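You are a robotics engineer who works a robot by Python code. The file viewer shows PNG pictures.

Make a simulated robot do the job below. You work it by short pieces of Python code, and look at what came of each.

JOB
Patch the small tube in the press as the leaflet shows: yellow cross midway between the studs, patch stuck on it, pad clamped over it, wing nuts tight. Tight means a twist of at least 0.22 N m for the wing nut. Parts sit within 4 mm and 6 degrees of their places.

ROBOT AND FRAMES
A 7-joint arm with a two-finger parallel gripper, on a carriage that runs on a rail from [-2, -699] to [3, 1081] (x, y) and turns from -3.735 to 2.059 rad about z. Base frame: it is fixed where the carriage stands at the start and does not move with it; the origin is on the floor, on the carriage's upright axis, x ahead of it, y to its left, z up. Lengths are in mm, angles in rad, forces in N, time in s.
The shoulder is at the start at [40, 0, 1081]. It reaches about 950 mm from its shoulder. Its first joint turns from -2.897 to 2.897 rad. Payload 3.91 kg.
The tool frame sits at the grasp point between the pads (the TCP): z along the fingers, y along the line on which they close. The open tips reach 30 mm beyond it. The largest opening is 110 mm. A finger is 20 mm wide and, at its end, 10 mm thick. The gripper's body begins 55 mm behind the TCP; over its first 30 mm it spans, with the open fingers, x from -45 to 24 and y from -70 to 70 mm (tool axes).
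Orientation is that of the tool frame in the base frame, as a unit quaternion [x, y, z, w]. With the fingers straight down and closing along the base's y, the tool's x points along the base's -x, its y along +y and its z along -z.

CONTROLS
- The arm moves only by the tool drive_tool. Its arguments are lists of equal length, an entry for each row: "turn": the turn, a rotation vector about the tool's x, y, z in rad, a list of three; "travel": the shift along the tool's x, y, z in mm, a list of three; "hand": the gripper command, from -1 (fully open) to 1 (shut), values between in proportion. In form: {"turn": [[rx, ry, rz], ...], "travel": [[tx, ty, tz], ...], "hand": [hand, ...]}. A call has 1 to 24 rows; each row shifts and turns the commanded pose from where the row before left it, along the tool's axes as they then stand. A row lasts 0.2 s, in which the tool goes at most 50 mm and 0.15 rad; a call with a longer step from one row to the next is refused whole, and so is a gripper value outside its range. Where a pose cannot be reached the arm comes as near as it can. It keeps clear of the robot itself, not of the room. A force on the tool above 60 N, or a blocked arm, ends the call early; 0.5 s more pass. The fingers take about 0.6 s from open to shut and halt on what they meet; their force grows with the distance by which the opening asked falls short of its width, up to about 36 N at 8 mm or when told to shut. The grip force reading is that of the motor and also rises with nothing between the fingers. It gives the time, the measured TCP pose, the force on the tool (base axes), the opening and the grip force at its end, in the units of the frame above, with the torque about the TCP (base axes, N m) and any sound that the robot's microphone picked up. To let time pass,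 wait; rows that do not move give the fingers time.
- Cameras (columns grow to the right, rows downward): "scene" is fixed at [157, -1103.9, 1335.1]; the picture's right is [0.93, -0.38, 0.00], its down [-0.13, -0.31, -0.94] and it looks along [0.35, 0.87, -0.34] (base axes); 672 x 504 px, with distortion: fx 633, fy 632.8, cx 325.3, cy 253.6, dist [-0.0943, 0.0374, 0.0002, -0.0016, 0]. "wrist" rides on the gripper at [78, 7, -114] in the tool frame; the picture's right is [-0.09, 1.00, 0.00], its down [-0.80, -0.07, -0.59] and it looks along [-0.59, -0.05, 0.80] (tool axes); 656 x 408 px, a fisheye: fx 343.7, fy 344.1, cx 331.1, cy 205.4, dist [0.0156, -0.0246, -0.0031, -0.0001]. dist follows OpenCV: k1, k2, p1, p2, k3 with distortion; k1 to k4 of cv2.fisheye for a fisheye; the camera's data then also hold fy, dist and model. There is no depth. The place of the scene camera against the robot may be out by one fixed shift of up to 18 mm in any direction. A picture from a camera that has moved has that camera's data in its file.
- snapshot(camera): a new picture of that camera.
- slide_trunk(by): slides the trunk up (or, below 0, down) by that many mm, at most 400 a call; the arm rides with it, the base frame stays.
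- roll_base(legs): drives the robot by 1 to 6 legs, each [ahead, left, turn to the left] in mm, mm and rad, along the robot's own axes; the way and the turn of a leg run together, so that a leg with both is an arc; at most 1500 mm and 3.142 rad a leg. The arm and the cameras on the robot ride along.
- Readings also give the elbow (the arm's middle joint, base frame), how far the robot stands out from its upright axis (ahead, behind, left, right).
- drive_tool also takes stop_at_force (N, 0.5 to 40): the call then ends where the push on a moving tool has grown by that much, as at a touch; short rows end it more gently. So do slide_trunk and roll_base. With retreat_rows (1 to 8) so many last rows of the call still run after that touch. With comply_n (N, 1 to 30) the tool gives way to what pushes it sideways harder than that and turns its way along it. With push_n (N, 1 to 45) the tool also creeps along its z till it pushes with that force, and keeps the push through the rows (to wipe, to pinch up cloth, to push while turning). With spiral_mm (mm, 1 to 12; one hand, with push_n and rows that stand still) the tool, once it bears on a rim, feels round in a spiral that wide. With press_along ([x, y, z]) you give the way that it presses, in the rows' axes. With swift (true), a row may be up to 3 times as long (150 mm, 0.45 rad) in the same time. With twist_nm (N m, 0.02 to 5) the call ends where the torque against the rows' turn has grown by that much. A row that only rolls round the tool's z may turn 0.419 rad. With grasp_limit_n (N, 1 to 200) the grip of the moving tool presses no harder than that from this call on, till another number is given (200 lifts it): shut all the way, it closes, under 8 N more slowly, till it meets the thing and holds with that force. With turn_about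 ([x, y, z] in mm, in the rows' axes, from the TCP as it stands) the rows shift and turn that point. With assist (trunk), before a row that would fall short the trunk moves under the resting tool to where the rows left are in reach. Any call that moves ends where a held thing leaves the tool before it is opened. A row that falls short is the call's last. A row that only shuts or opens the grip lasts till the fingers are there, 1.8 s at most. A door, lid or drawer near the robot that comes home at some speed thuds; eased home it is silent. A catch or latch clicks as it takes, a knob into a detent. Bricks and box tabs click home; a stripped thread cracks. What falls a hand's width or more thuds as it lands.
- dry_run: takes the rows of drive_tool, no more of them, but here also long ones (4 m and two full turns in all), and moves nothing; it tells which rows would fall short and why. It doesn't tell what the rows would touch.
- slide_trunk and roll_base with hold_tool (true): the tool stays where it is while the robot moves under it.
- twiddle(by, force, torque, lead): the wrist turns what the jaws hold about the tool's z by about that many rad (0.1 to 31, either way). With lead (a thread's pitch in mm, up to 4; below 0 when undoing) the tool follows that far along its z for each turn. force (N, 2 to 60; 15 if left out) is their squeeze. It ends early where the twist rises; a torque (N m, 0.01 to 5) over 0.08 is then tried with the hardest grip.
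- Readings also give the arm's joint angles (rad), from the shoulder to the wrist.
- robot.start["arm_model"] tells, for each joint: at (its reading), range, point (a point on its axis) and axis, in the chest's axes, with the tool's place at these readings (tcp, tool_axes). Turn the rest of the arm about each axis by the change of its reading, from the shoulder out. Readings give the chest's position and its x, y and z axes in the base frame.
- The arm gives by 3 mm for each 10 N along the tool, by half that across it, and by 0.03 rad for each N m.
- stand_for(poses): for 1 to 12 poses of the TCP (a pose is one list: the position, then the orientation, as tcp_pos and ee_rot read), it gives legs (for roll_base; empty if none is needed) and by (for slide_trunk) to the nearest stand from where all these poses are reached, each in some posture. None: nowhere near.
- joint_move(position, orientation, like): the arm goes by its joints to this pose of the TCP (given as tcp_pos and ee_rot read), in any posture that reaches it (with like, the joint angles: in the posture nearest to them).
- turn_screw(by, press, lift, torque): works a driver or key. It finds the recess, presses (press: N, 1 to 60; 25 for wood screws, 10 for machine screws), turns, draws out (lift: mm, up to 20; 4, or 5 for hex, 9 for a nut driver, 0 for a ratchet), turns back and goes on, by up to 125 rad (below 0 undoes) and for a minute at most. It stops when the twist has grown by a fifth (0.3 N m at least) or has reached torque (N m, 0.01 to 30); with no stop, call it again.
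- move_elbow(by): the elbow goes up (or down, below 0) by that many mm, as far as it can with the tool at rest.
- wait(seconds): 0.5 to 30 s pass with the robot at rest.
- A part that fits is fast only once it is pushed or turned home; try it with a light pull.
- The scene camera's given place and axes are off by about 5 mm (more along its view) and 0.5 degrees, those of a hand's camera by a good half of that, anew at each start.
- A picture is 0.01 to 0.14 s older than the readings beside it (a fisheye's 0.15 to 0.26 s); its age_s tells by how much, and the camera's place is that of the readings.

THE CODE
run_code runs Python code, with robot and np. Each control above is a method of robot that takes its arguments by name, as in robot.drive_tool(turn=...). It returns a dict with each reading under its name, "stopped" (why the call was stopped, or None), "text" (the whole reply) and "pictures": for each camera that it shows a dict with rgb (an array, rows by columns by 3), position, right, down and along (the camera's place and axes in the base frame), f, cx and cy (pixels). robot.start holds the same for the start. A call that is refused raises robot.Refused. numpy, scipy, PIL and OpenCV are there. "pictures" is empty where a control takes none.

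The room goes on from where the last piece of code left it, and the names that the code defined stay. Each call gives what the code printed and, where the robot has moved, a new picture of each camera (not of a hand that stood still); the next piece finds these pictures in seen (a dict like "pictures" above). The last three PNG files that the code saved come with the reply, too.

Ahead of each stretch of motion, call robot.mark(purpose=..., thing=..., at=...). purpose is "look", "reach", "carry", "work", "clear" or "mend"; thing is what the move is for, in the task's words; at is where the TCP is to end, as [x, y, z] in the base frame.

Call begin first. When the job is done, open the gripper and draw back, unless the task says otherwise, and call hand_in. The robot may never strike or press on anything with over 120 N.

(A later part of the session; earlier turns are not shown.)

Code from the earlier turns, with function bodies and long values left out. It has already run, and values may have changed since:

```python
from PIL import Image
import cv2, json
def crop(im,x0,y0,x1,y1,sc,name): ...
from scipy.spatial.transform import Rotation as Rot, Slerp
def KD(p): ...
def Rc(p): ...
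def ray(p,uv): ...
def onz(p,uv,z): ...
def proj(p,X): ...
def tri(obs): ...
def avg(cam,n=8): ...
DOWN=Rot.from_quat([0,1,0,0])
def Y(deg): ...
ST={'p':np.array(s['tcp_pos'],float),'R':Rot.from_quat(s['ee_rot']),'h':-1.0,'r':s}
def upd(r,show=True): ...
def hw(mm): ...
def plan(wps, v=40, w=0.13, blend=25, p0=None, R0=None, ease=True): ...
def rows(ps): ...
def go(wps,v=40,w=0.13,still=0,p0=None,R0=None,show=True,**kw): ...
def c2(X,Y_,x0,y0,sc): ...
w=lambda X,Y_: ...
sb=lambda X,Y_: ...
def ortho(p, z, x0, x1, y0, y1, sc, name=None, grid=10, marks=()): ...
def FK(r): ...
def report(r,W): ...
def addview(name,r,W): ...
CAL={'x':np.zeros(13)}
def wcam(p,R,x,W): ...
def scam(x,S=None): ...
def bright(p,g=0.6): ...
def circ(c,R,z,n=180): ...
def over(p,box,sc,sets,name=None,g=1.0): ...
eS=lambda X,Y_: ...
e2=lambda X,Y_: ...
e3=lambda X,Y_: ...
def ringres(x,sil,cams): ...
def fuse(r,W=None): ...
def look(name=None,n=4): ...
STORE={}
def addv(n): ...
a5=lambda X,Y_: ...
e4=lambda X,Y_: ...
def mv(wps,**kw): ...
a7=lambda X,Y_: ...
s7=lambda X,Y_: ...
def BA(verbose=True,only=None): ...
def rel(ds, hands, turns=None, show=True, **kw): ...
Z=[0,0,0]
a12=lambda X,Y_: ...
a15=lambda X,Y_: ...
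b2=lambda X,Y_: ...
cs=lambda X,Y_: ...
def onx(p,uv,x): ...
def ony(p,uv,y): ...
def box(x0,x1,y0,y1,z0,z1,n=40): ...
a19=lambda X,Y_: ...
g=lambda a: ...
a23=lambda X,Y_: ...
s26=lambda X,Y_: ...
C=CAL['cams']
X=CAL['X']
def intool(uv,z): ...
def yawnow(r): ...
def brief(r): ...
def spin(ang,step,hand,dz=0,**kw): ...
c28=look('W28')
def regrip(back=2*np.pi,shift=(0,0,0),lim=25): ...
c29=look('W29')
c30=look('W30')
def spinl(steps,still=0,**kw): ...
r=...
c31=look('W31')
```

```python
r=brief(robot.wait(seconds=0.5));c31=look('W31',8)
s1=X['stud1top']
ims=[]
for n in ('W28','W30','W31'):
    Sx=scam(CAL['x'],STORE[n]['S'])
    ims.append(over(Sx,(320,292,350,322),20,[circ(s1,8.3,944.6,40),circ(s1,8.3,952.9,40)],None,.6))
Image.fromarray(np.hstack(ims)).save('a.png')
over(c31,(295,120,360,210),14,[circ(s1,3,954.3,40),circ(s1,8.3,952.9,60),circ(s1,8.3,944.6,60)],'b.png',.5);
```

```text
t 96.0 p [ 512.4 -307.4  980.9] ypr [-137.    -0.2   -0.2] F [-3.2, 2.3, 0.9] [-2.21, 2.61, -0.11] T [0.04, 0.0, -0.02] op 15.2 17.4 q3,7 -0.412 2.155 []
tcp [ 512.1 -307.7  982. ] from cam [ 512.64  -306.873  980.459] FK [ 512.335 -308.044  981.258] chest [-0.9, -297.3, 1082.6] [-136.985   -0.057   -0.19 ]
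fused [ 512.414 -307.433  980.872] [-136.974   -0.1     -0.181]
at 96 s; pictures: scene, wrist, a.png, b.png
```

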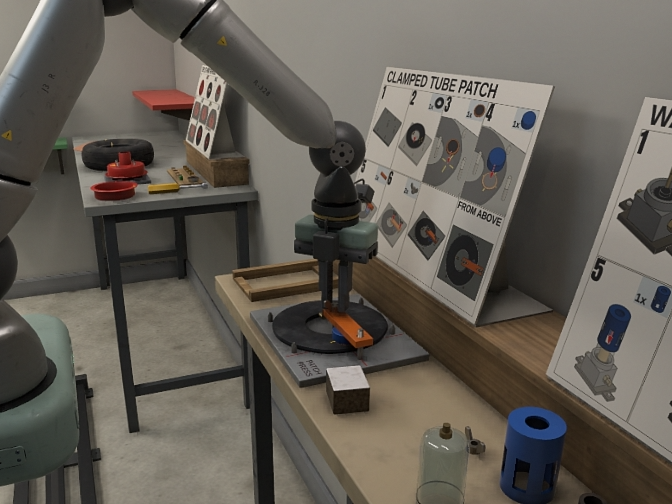

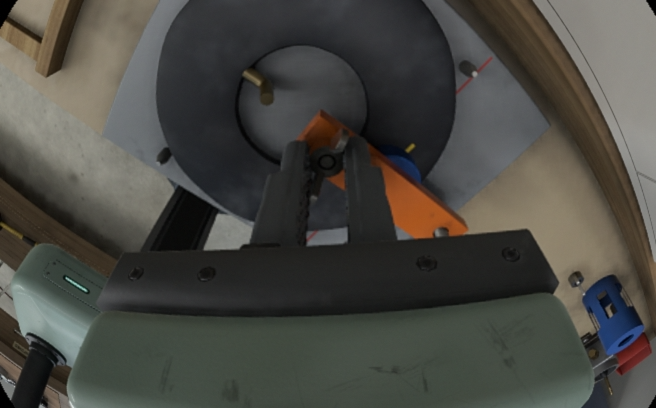

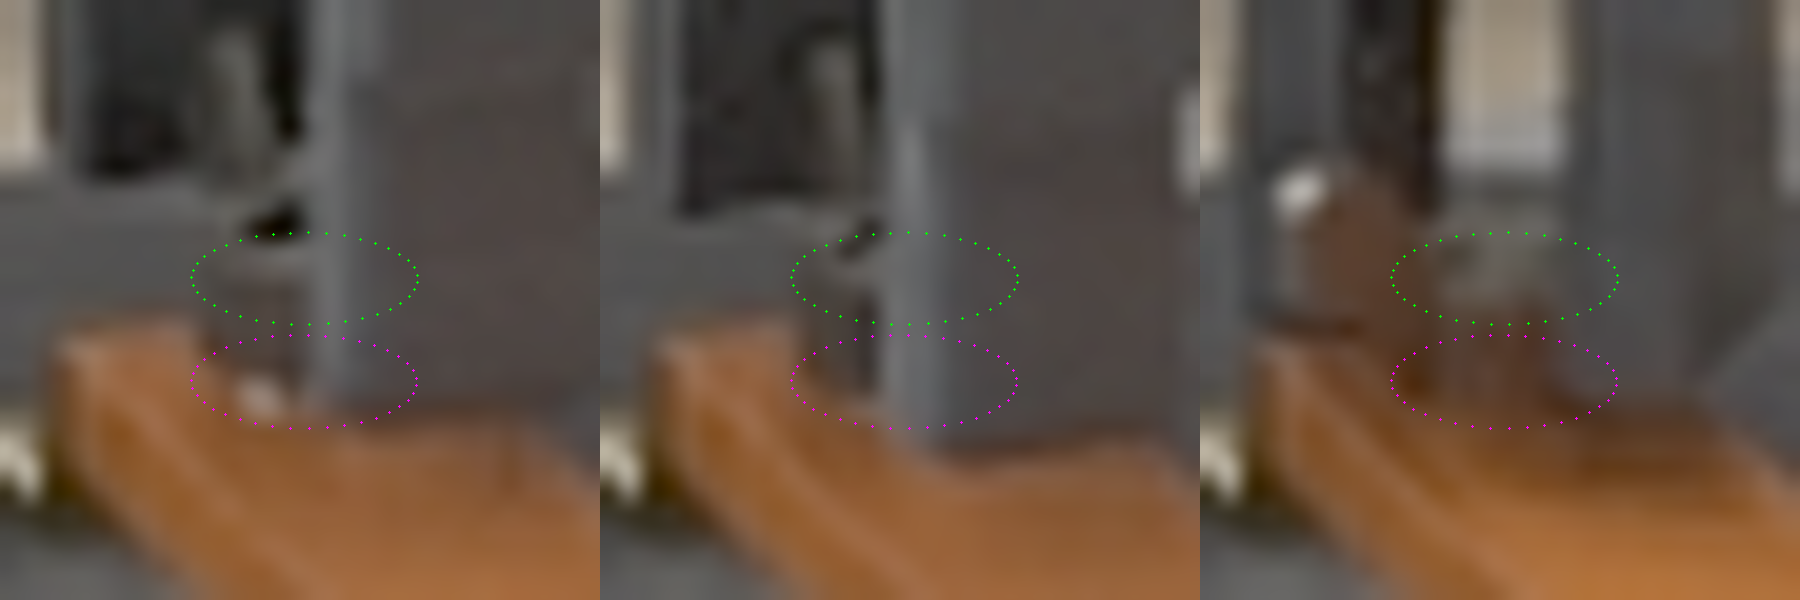

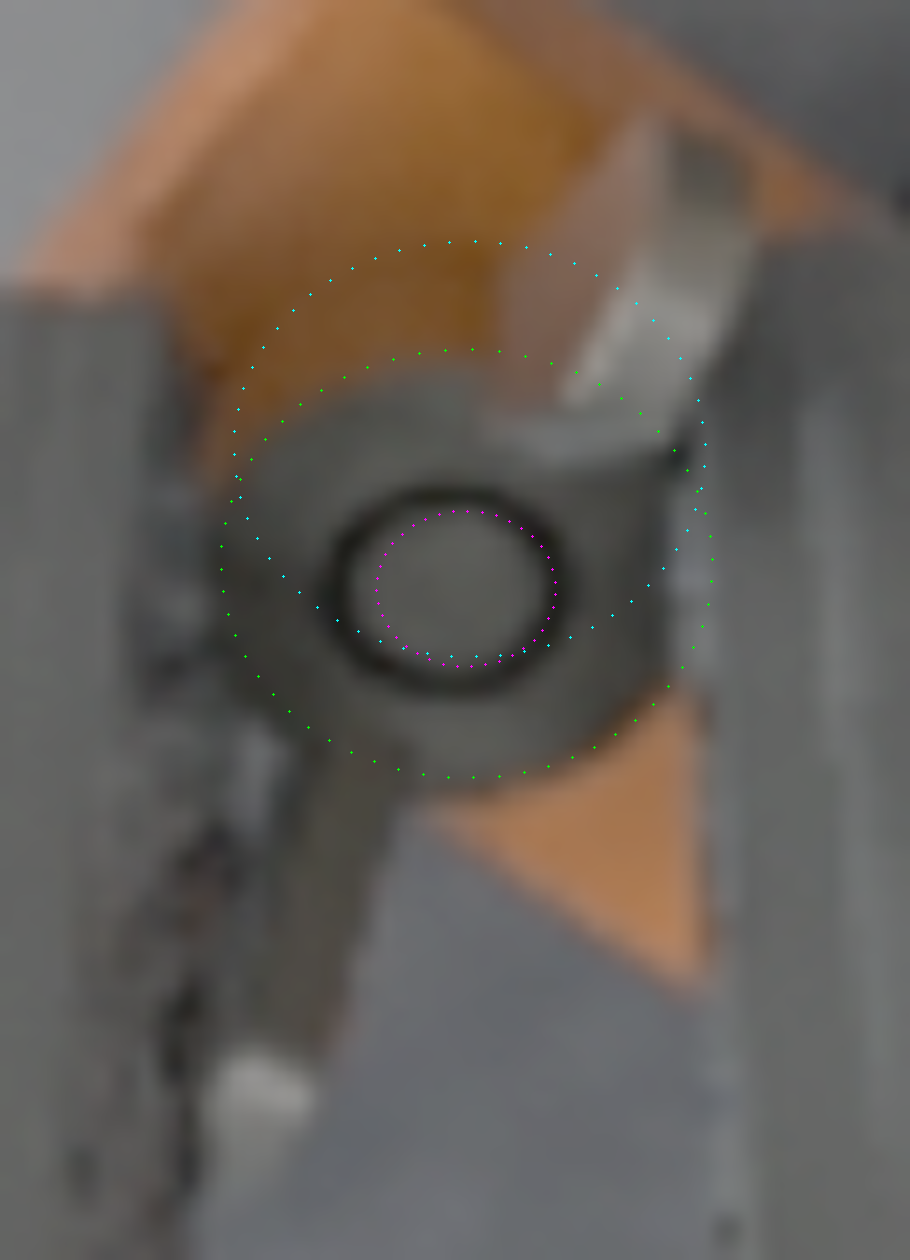

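```python
def regrip(back=2*np.pi,shift=(0,0,0),lim=25):
    n=int(np.ceil(back/0.418))
    sh=Rot.from_quat(ST['r']['ee_rot']).inv().apply(shift)
    r=robot.drive_tool(turn=[Z],travel=[Z],hand=[hw(50)],grasp_limit_n=200)
    if r['opening']<46: r=robot.drive_tool(turn=[Z],travel=[Z],hand=[hw(50)])
    tu=[Z]+[[0,0,-back/n]]*n+[Z]*3
    tr=[list(map(float,sh))]+[Z]*(n+3)
    h=[hw(50)]*(n+2)+[1.,1.]
    return brief(robot.drive_tool(turn=tu,travel=tr,hand=h,grasp_limit_n=lim))
robot.mark(purpose='work',thing='wing nut',at=[512.4,-308.1,979.5])
r=regrip(np.radians(335),shift=(-.3,.3,-1.0),lim=25)
c32=look('W32')
crop(bright(c32,.6)['rgb'],250,100,410,220,7,'b.png')
```

```text
t 101.6 p [ 512.9 -307.8  980.5] ypr [-162.1    0.2    0.3] F [1.6, 2.4, 0.0] [0.18, 0.87, 0.0] T [0.0, 0.0, -0.03] op 16.2 20.8 q3,7 0.962 -2.925 ["joints allow a turn about the tool's z of: [6.283, -0.349]"]
tcp [ 513.4 -308.2  981.1] from cam [ 512.166 -307.266  980.809] FK [ 513.132 -308.296  980.77 ] chest [-0.6, -297.3, 1082.4] [-162.215    0.272    0.274]
fused [ 512.925 -307.815  980.541] [-162.069    0.23     0.276]
at 102 s; pictures: scene, wrist, b.png
```

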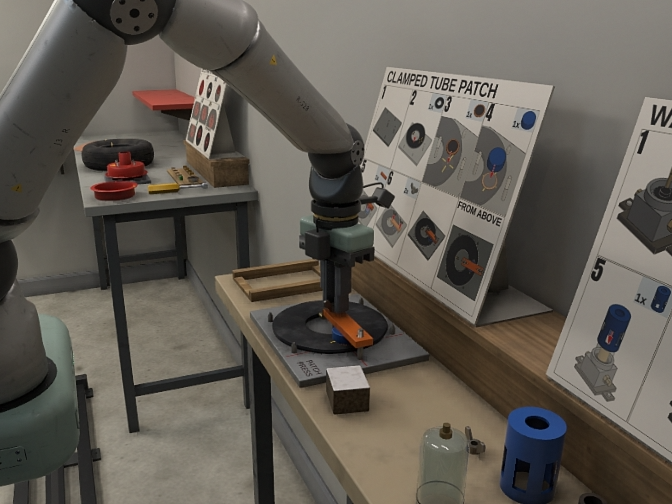

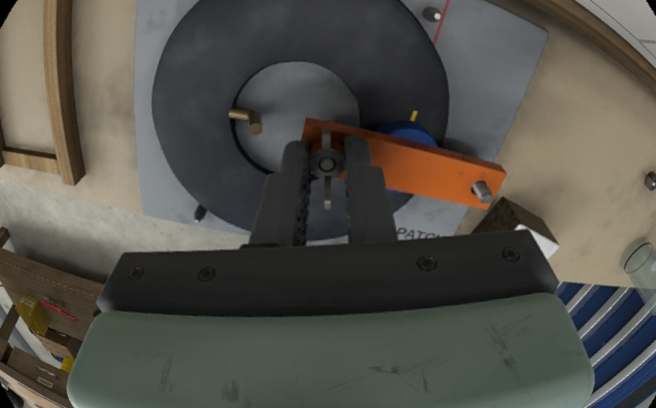

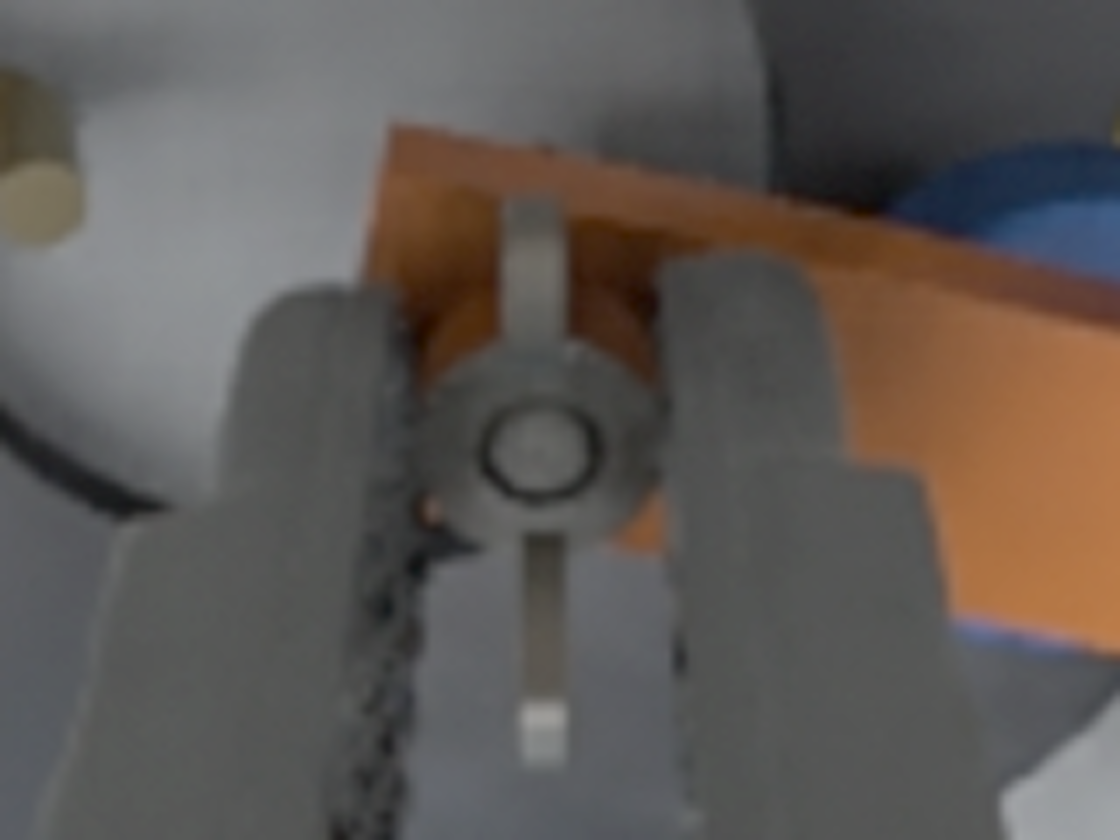

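```python
def spinl(steps,still=0,lead=0,**kw):
    n=len(steps)+still
    return brief(robot.drive_tool(turn=[[0,0,float(a)] for a in steps]+[Z]*still,travel=[[0,0,float(a*lead/2/np.pi)] for a in steps]+[Z]*still,hand=[1.]*n,**kw))
robot.mark(purpose='work',thing='wing nut',at=[512.4,-308.1,979.3])
r=spinl([0.25]*8+[0.2]*14,still=2,lead=1.25,twist_nm=0.1,turn_about=[-1.2,0,28])
c33=look('W33')
crop(bright(c33,.6)['rgb'],250,100,410,220,7,'b.png')
s2=X['stud2top']
def scn(n,name): over(scam(CAL['x'],STORE[n]['S']),(312,285,384,355),16,[circ(s1,8.3,944.6,30),circ(s2,8.3,944.2,30),[X['bc1'],X['bc2'],X['bc3']]],name,.6)
scn('W33','c.png')
```

```text
t 106.5 p [ 511.7 -307.5  979.3] ypr [-77.2  -0.    0.2] F [2.2, 3.1, 0.1] [1.83, 2.85, -0.16] T [0.05, 0.0, 0.06] op 16.2 20.8 q3,7 -0.126 1.267 ["joints allow a turn about the tool's z of: [2.618, -5.236]"]
tcp [ 512.2 -308.2  979.9] from cam [ 511.717 -305.752  980.104] FK [ 511.338 -308.85   978.861] chest [-0.7, -297.5, 1082.0] [-77.51   -0.104   0.089]
fused [ 511.689 -307.541  979.311] [-77.35   -0.063   0.125]
at 107 s; pictures: scene, wrist, b.png, c.png
```

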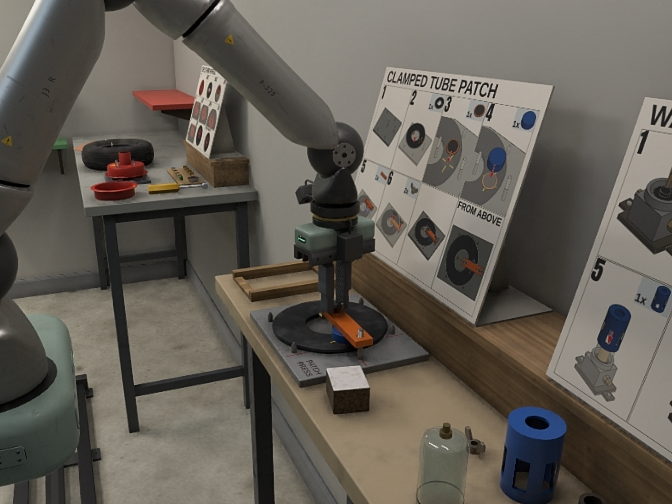

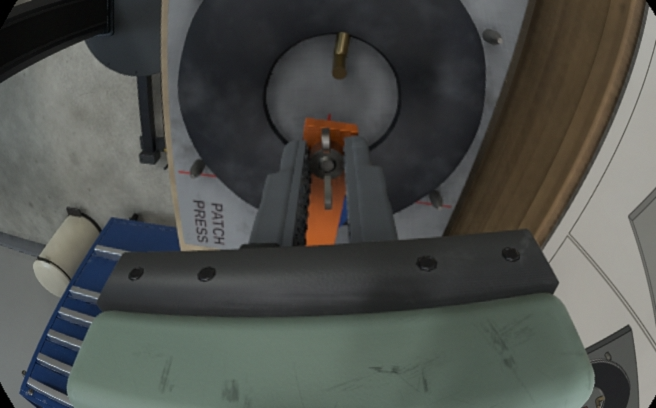

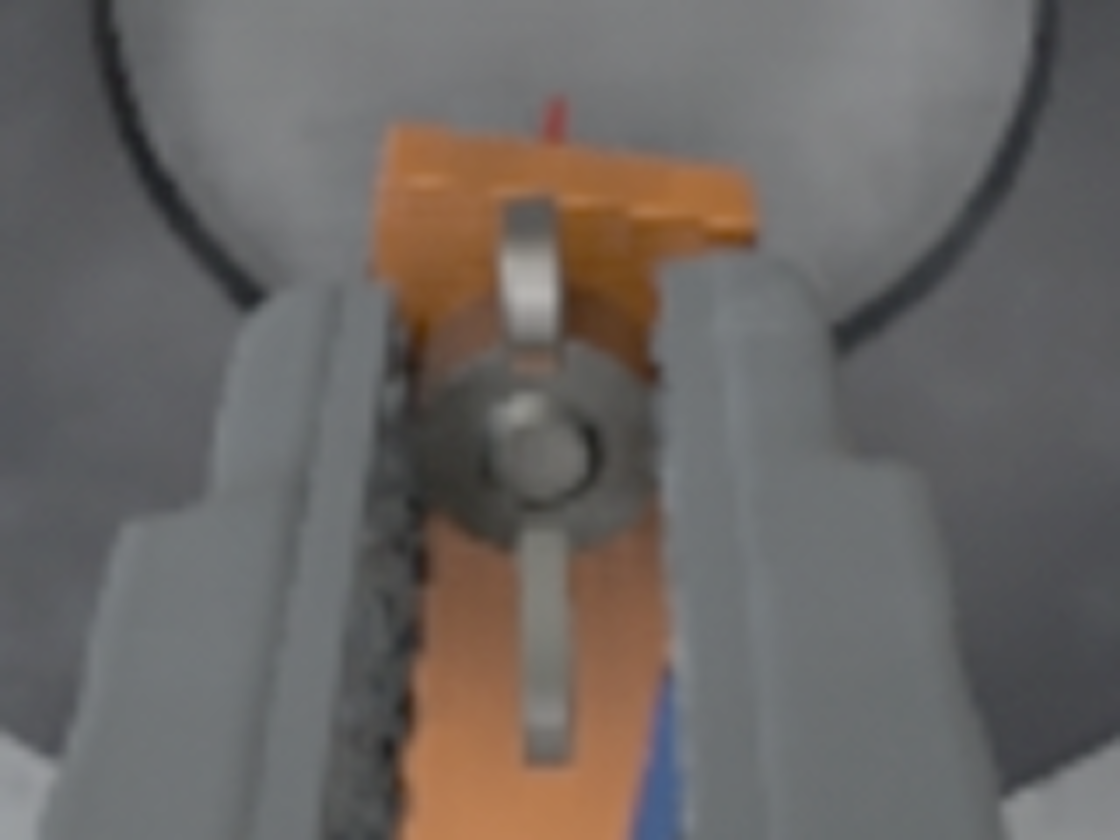

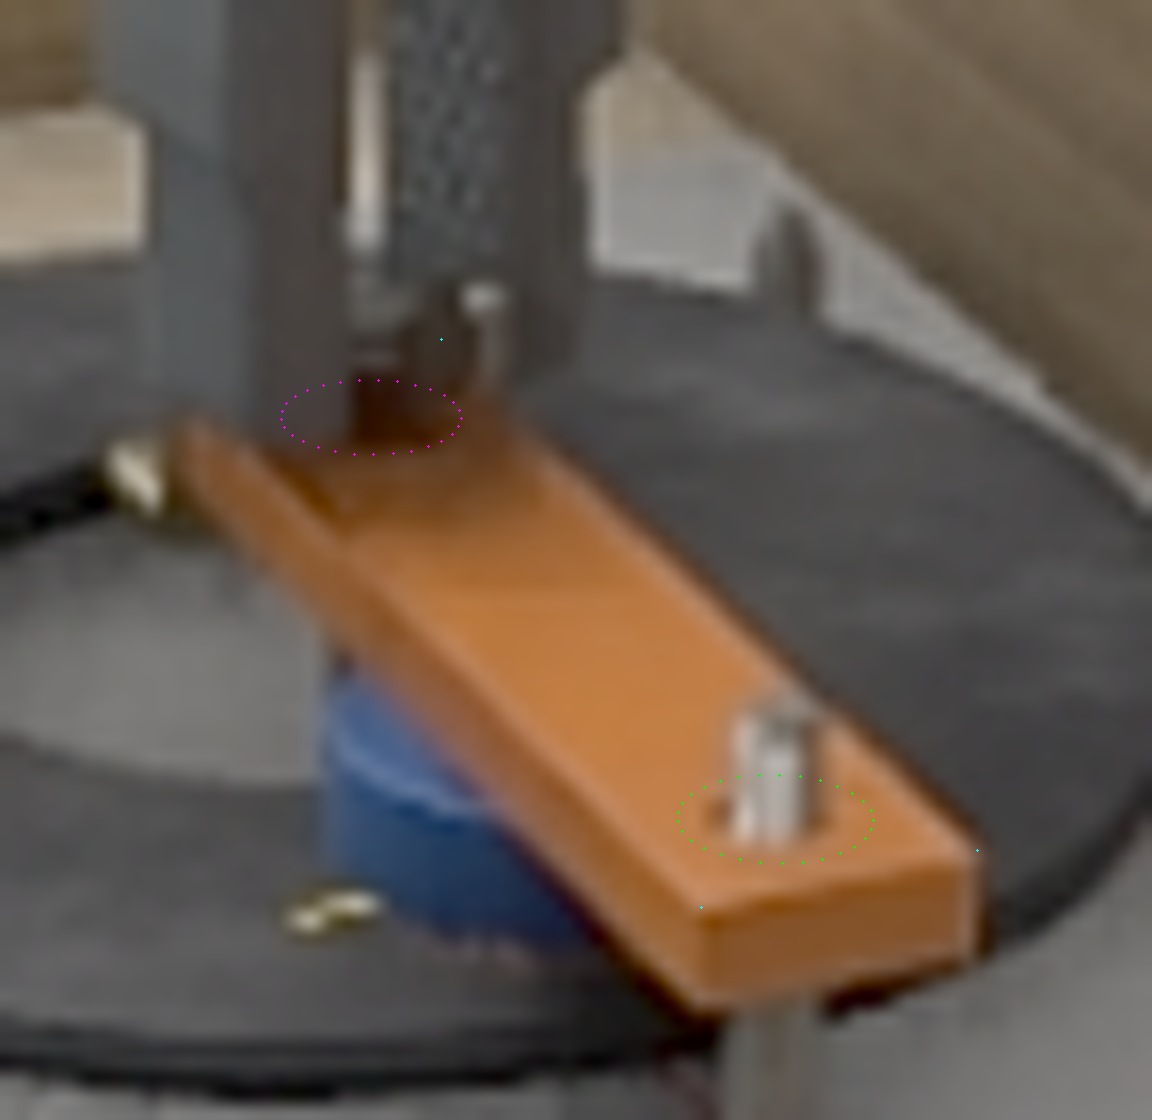

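```python
r=spinl([0.15]*14,still=2,lead=1.25,twist_nm=0.1,turn_about=[-1.2,0,28])
c34=look('W34')
crop(bright(c34,.6)['rgb'],250,100,410,220,7,'b.png');scn('W34','c.png')
def barshift(n,ref='W27'):
    a=g(STORE[ref]['S']['rgb'])[334:352,350:378];b=g(STORE[n]['S']['rgb'])[334:352,350:378]
    M=np.eye(2,3,dtype=np.float32);cc,M=cv2.findTransformECC(a,b,M,cv2.MOTION_TRANSLATION,(3,100,1e-6),None,1);return M[:,2],cc
print([barshift(n) for n in ('W30','W33','W34')])
```

```text
t 109.8 p [ 513.  -308.2  978.7] ypr [162.5   0.    0. ] F [0.6, 3.1, -0.2] [0.56, 2.79, 0.32] T [0.05, 0.01, 0.02] op 16.2 20.9 q3,7 -0.738 3.021 ["joints allow a turn about the tool's z of: [0.524, -6.283]"]
tcp [ 512.7 -308.5  980. ] from cam [ 513.401 -307.592  978.   ] FK [ 512.671 -308.854  979.037] chest [-0.8, -297.5, 1082.1] [162.362   0.088  -0.117]
fused [ 512.976 -308.174  978.657] [162.492   0.055  -0.073]
[(array([-0.032,  0.009], dtype=float32), 0.9984316216035583), (array([ 0.006, -0.009], dtype=float32), 0.9989001495211267), (array([-0.01 , -0.009], dtype=float32), 0.9986225984310262)]
at 110 s; pictures: scene, wrist, b.png, c.png
```

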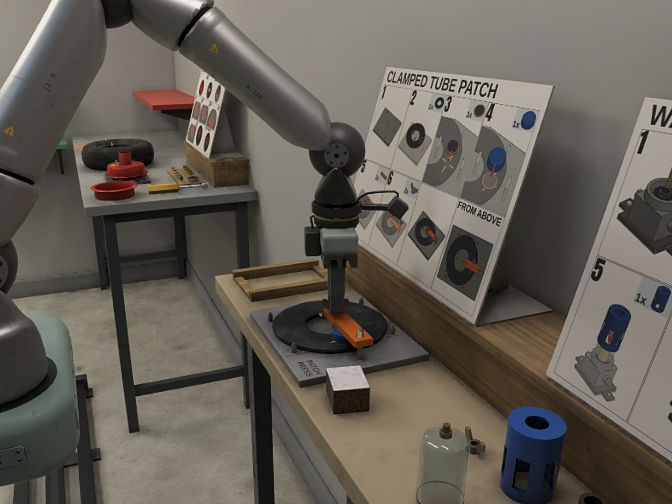

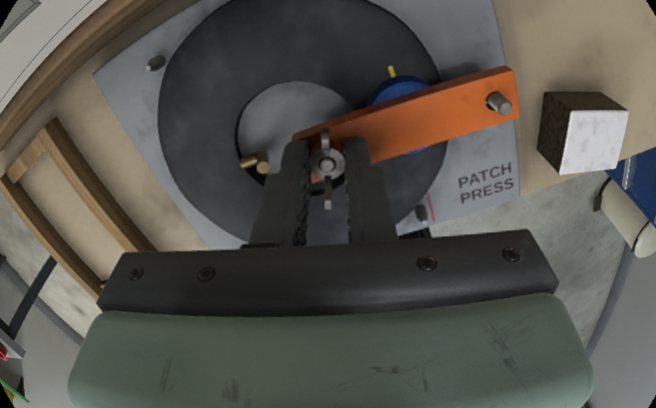

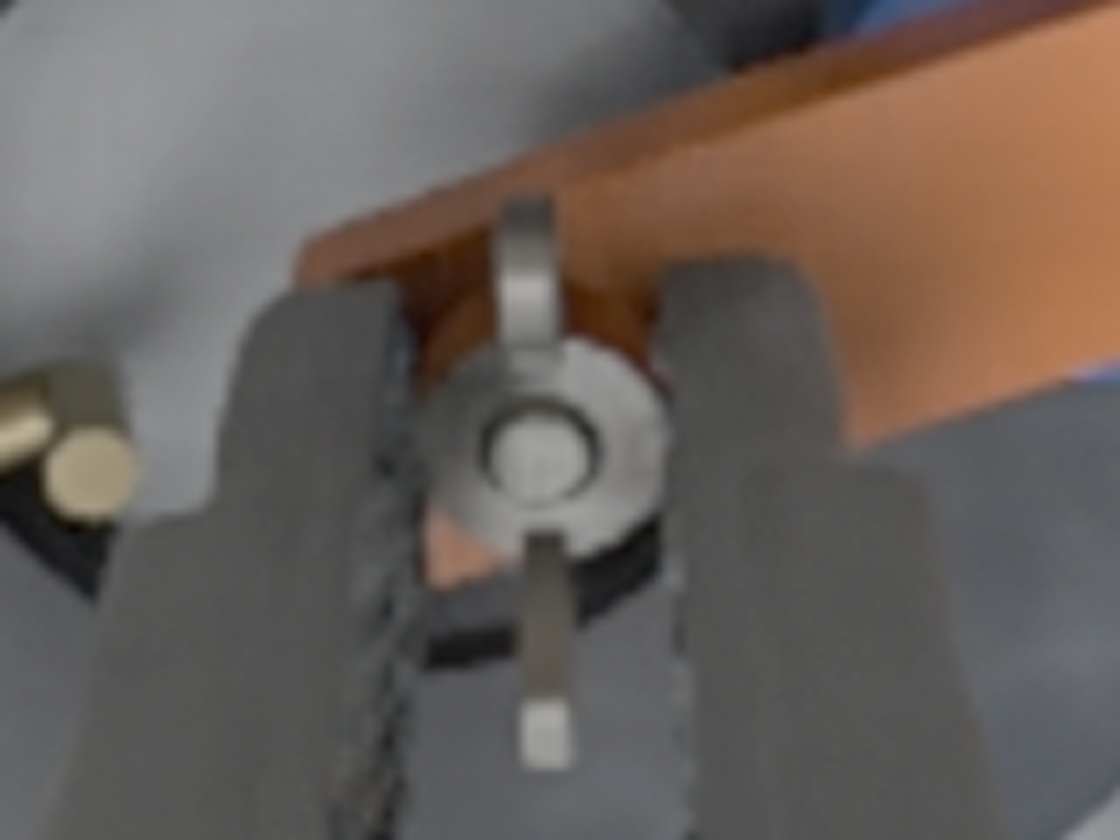

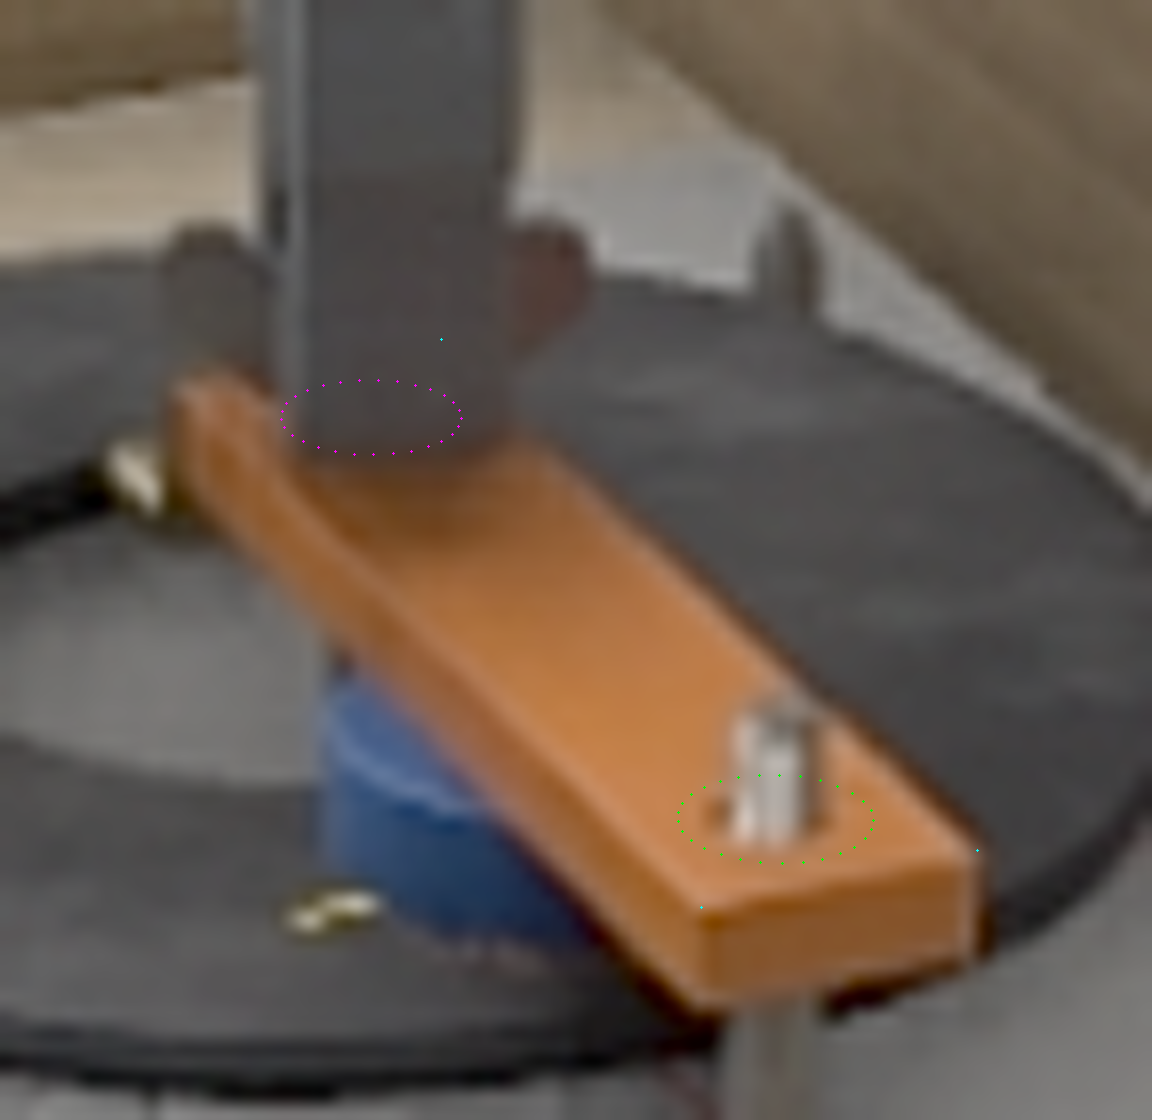

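```python
robot.mark(purpose='work',thing='wing nut',at=[512.4,-308.1,978])
r=regrip(2*np.pi,shift=(-1.0,.8,-.3),lim=25)
if 15<r['opening']<17.5 and not r['stopped']:
    r=spinl([0.17]*16,still=2,lead=1.25,twist_nm=0.1)
c35=look('W35')
crop(bright(c35,.6)['rgb'],250,100,410,220,7,'b.png');scn('W35','c.png');print(barshift('W35'))
```

```text
t 116.1 p [ 511.8 -308.   979.8] ypr [162.5   0.1   0.1] F [0.0, -0.2, -0.3] [0.28, 0.19, -0.07] T [0.03, 0.02, -0.06] op 16.0 21.6 q3,7 0.642 -2.512 ["joints allow a turn about the tool's z of: [6.283, -1.047]"]
t 119.8 p [ 512.  -308.3  978.8] ypr [ 6.5 -0.1  0.1] F [1.6, 2.6, 0.7] [1.57, 2.55, -0.07] T [0.03, -0.03, 0.02] op 16.0 20.8 q3,7 0.026 -0.127 ["joints allow a turn about the tool's z of: [4.014, -3.84]"]
tcp [ 511.5 -308.4  979.5] from cam [ 512.238 -307.332  978.351] FK [ 512.133 -309.517  979.552] chest [-0.8, -297.6, 1082.4] [ 6.506 -0.226  0.026]
fused [ 512.    -308.334  978.83 ] [ 6.574 -0.18   0.049]
(array([ 0.174, -0.373], dtype=float32), 0.9597004559429559)
at 120 s; pictures: scene, wrist, b.png, c.png
```

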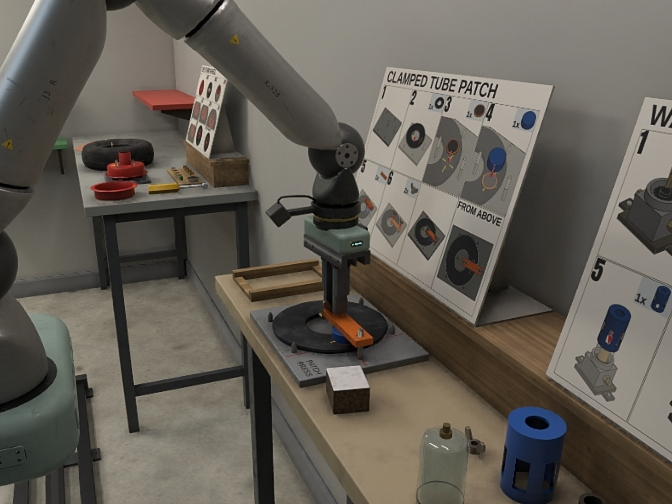

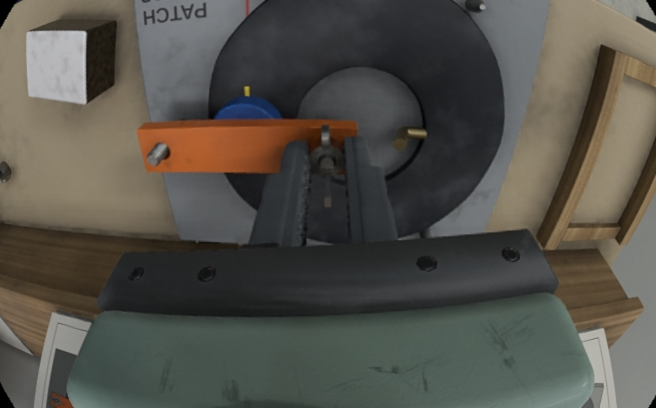

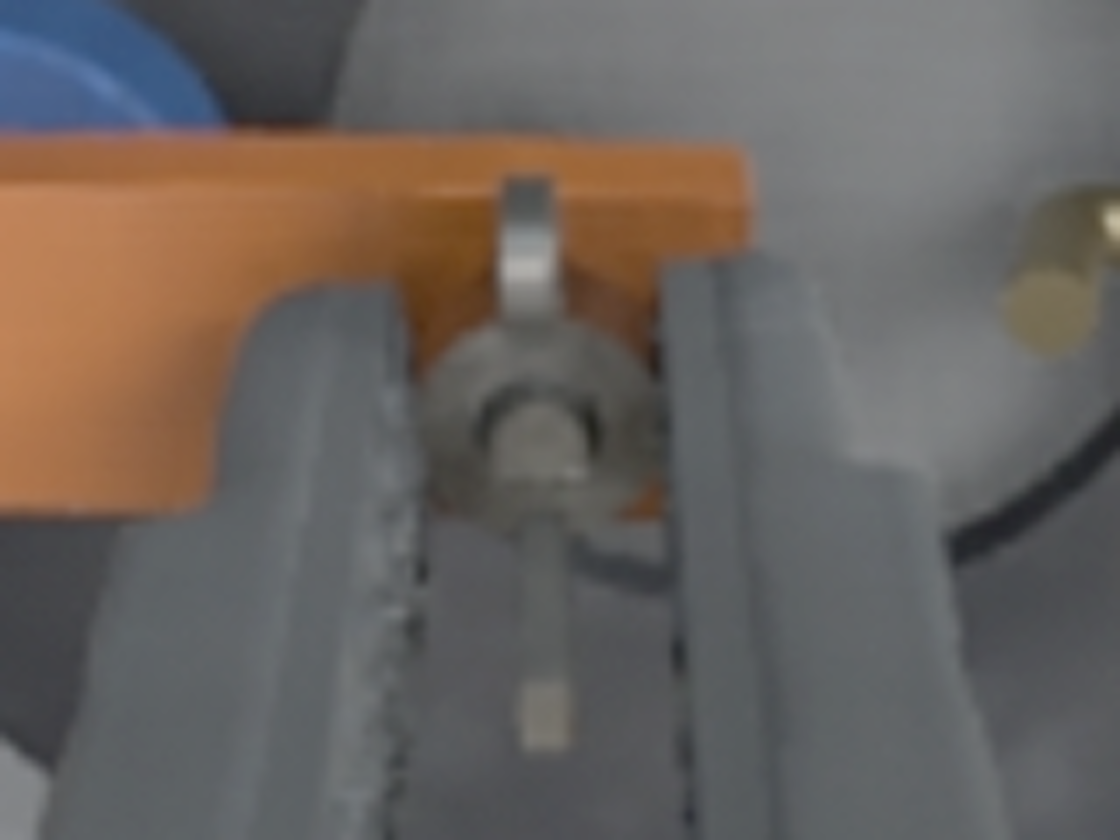

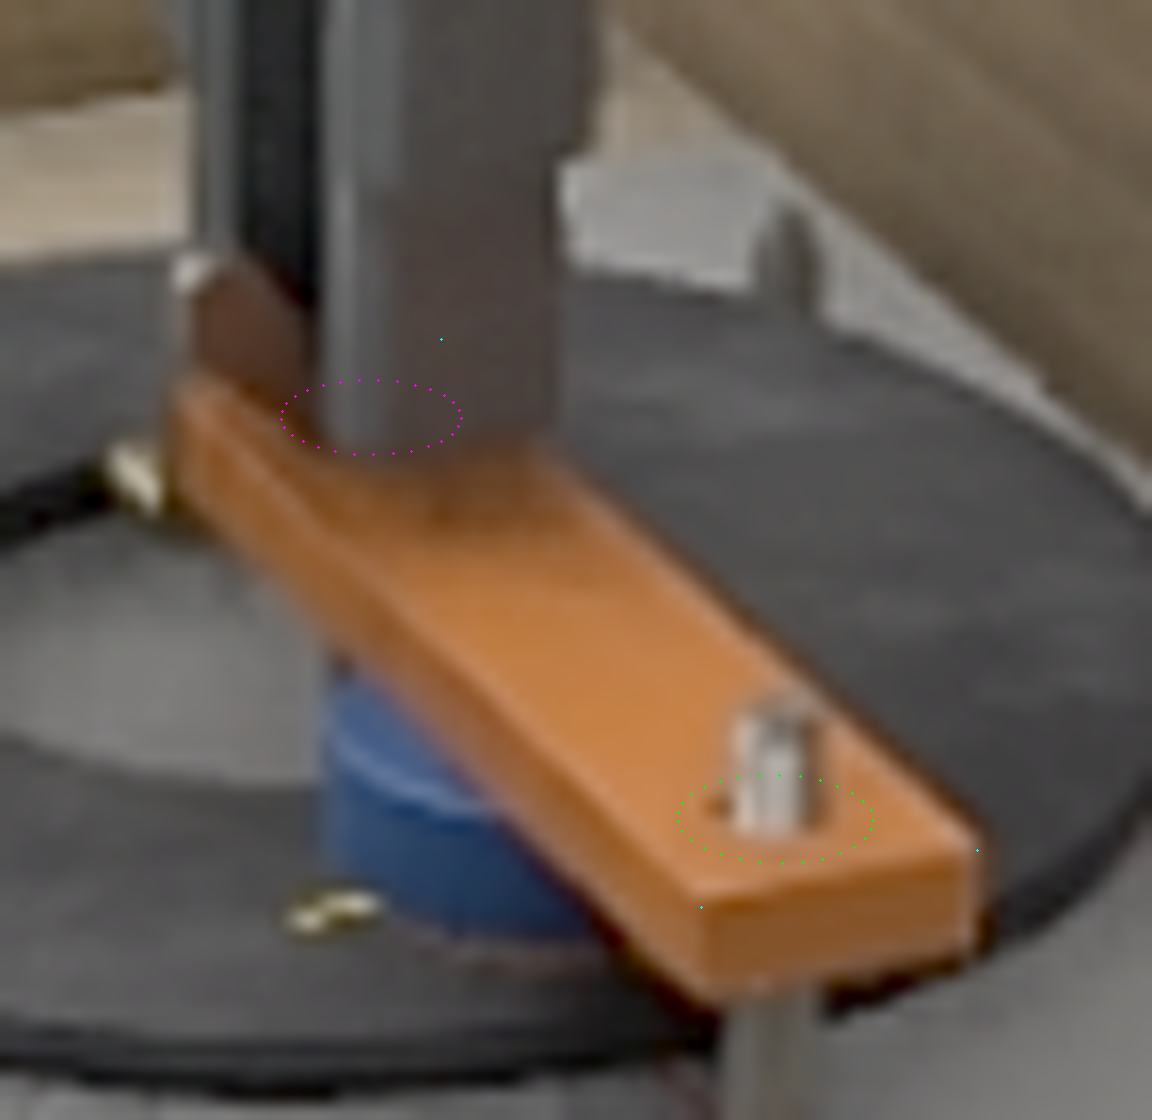

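```python
def vcam(n): return wcam(STORE[n]['p'],STORE[n]['R'],CAL['x'],STORE[n]['W'])
a=ortho(bright(C['W23'],.7),907,525,580,-650,-585,12,'a.png',5);b=ortho(bright(C['W23'],.7),916.5,525,580,-650,-585,12,'b.png',5);c=ortho(bright(C['S'],.7),916.5,525,580,-650,-585,12,'c.png',5)
```

```text
at 120 s; pictures: a.png, b.png, c.png
```

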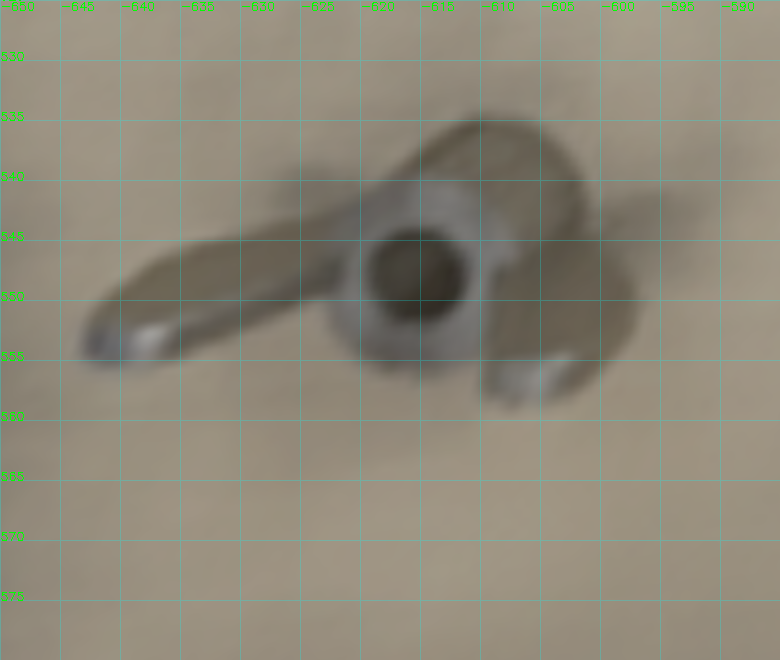

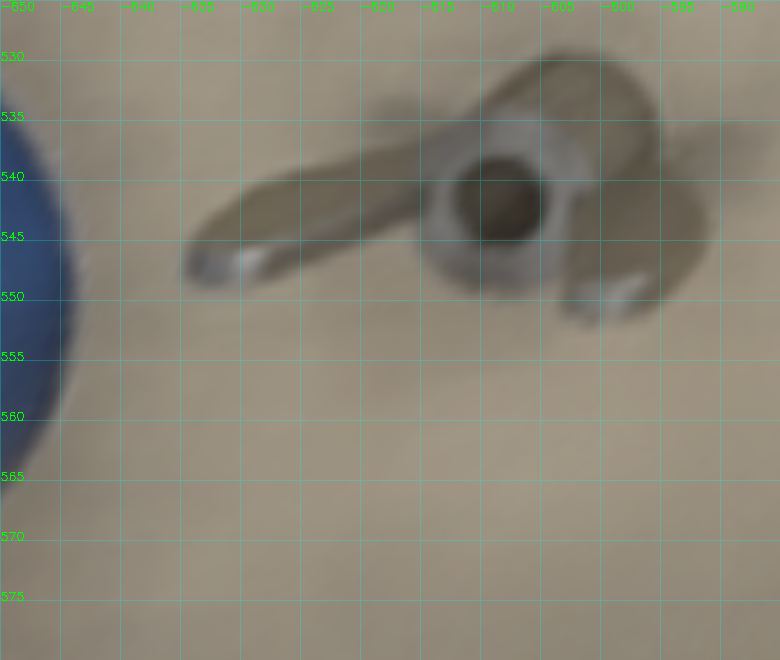

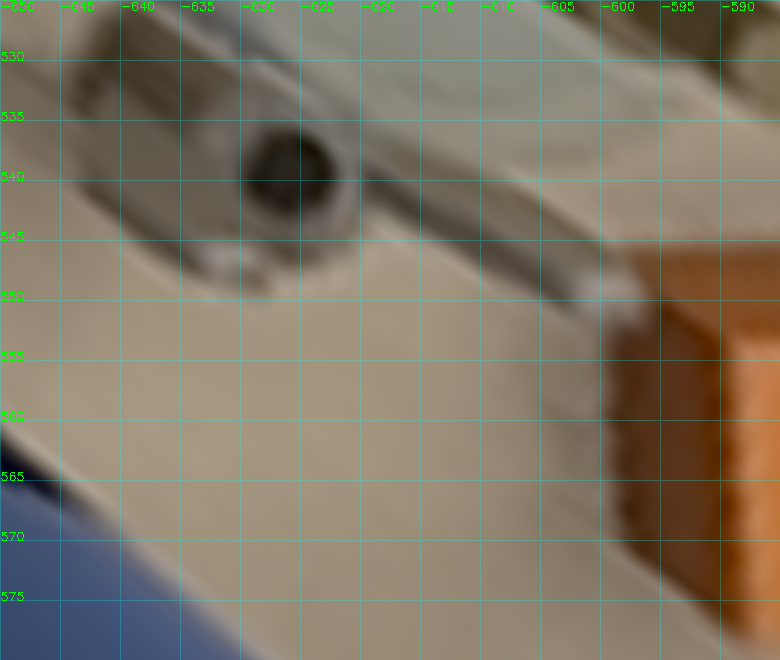

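```python
ST['cp']=np.array([511.8,-308.7,978.8]);ST['cR']=Y(6.5);ST['h']=1.
robot.mark(purpose='clear',thing='wing nut',at=[512,-310,1003])
r=rel([Z],[hw(30)],show=False,grasp_limit_n=200)
robot.mark(purpose='reach',thing='second wing nut',at=[548.2,-615.3,955])
r=mv([([511.9,-308.6,1000],None,None,14),([514,-330,1010],Y(14),None,30),([546,-600,990],Y(80),None,45),([548.2,-615.3,975],Y(84.1),None,20),([548.2,-615.3,955],None,None,12)],still=1)
c36=look('W36')
crop(bright(c36,.8)['rgb'],130,0,560,260,4,'a.png');ortho(bright(c36,.7),906.8,525,580,-650,-585,14,'b.png',5,[tuple((ST['p']+ST['R'].apply([0,0,26]))[:2])+(4,)]);crop(bright(STORE['W36']['S'],.7)['rgb'],380,260,620,504,5,'c.png')
```

```text
t: 124.0
tcp_pos: [550.4, -614.9, 956.8]
ee_rot: [-0.672, 0.741, -0.002, -0.002]
wrist_force: [1.0, -0.5, -0.2]
wrist_torque: [0.03, 0.03, -0.05]
opening: 30.1
gripper_force: 0.0
joint angles: [0.703, 0.752, 0.229, 1.443, -0.194, 0.965, -1.895]
joints allow a turn about the tool's z of: [5.585, -1.571]
robot x, y, heading: [-5.2, -299.9, 0.006]
chest position: [-0.9, -297.8, 1082.4]
ypr [84.409  0.324 -0.016]
rows 17 err [2.2 0.4 1.8] [-0.324  0.017  0.309] stopped None
tcp [ 550.4 -614.9  956.8] from cam [ 550.134 -614.725  955.863] FK [ 549.751 -615.204  956.363] chest [-0.9, -297.8, 1082.4] [84.306  0.262 -0.112]
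fused [ 550.115 -614.825  956.023] [84.402  0.294 -0.038]
at 124 s; pictures: scene, wrist, a.png, b.png, c.png
```

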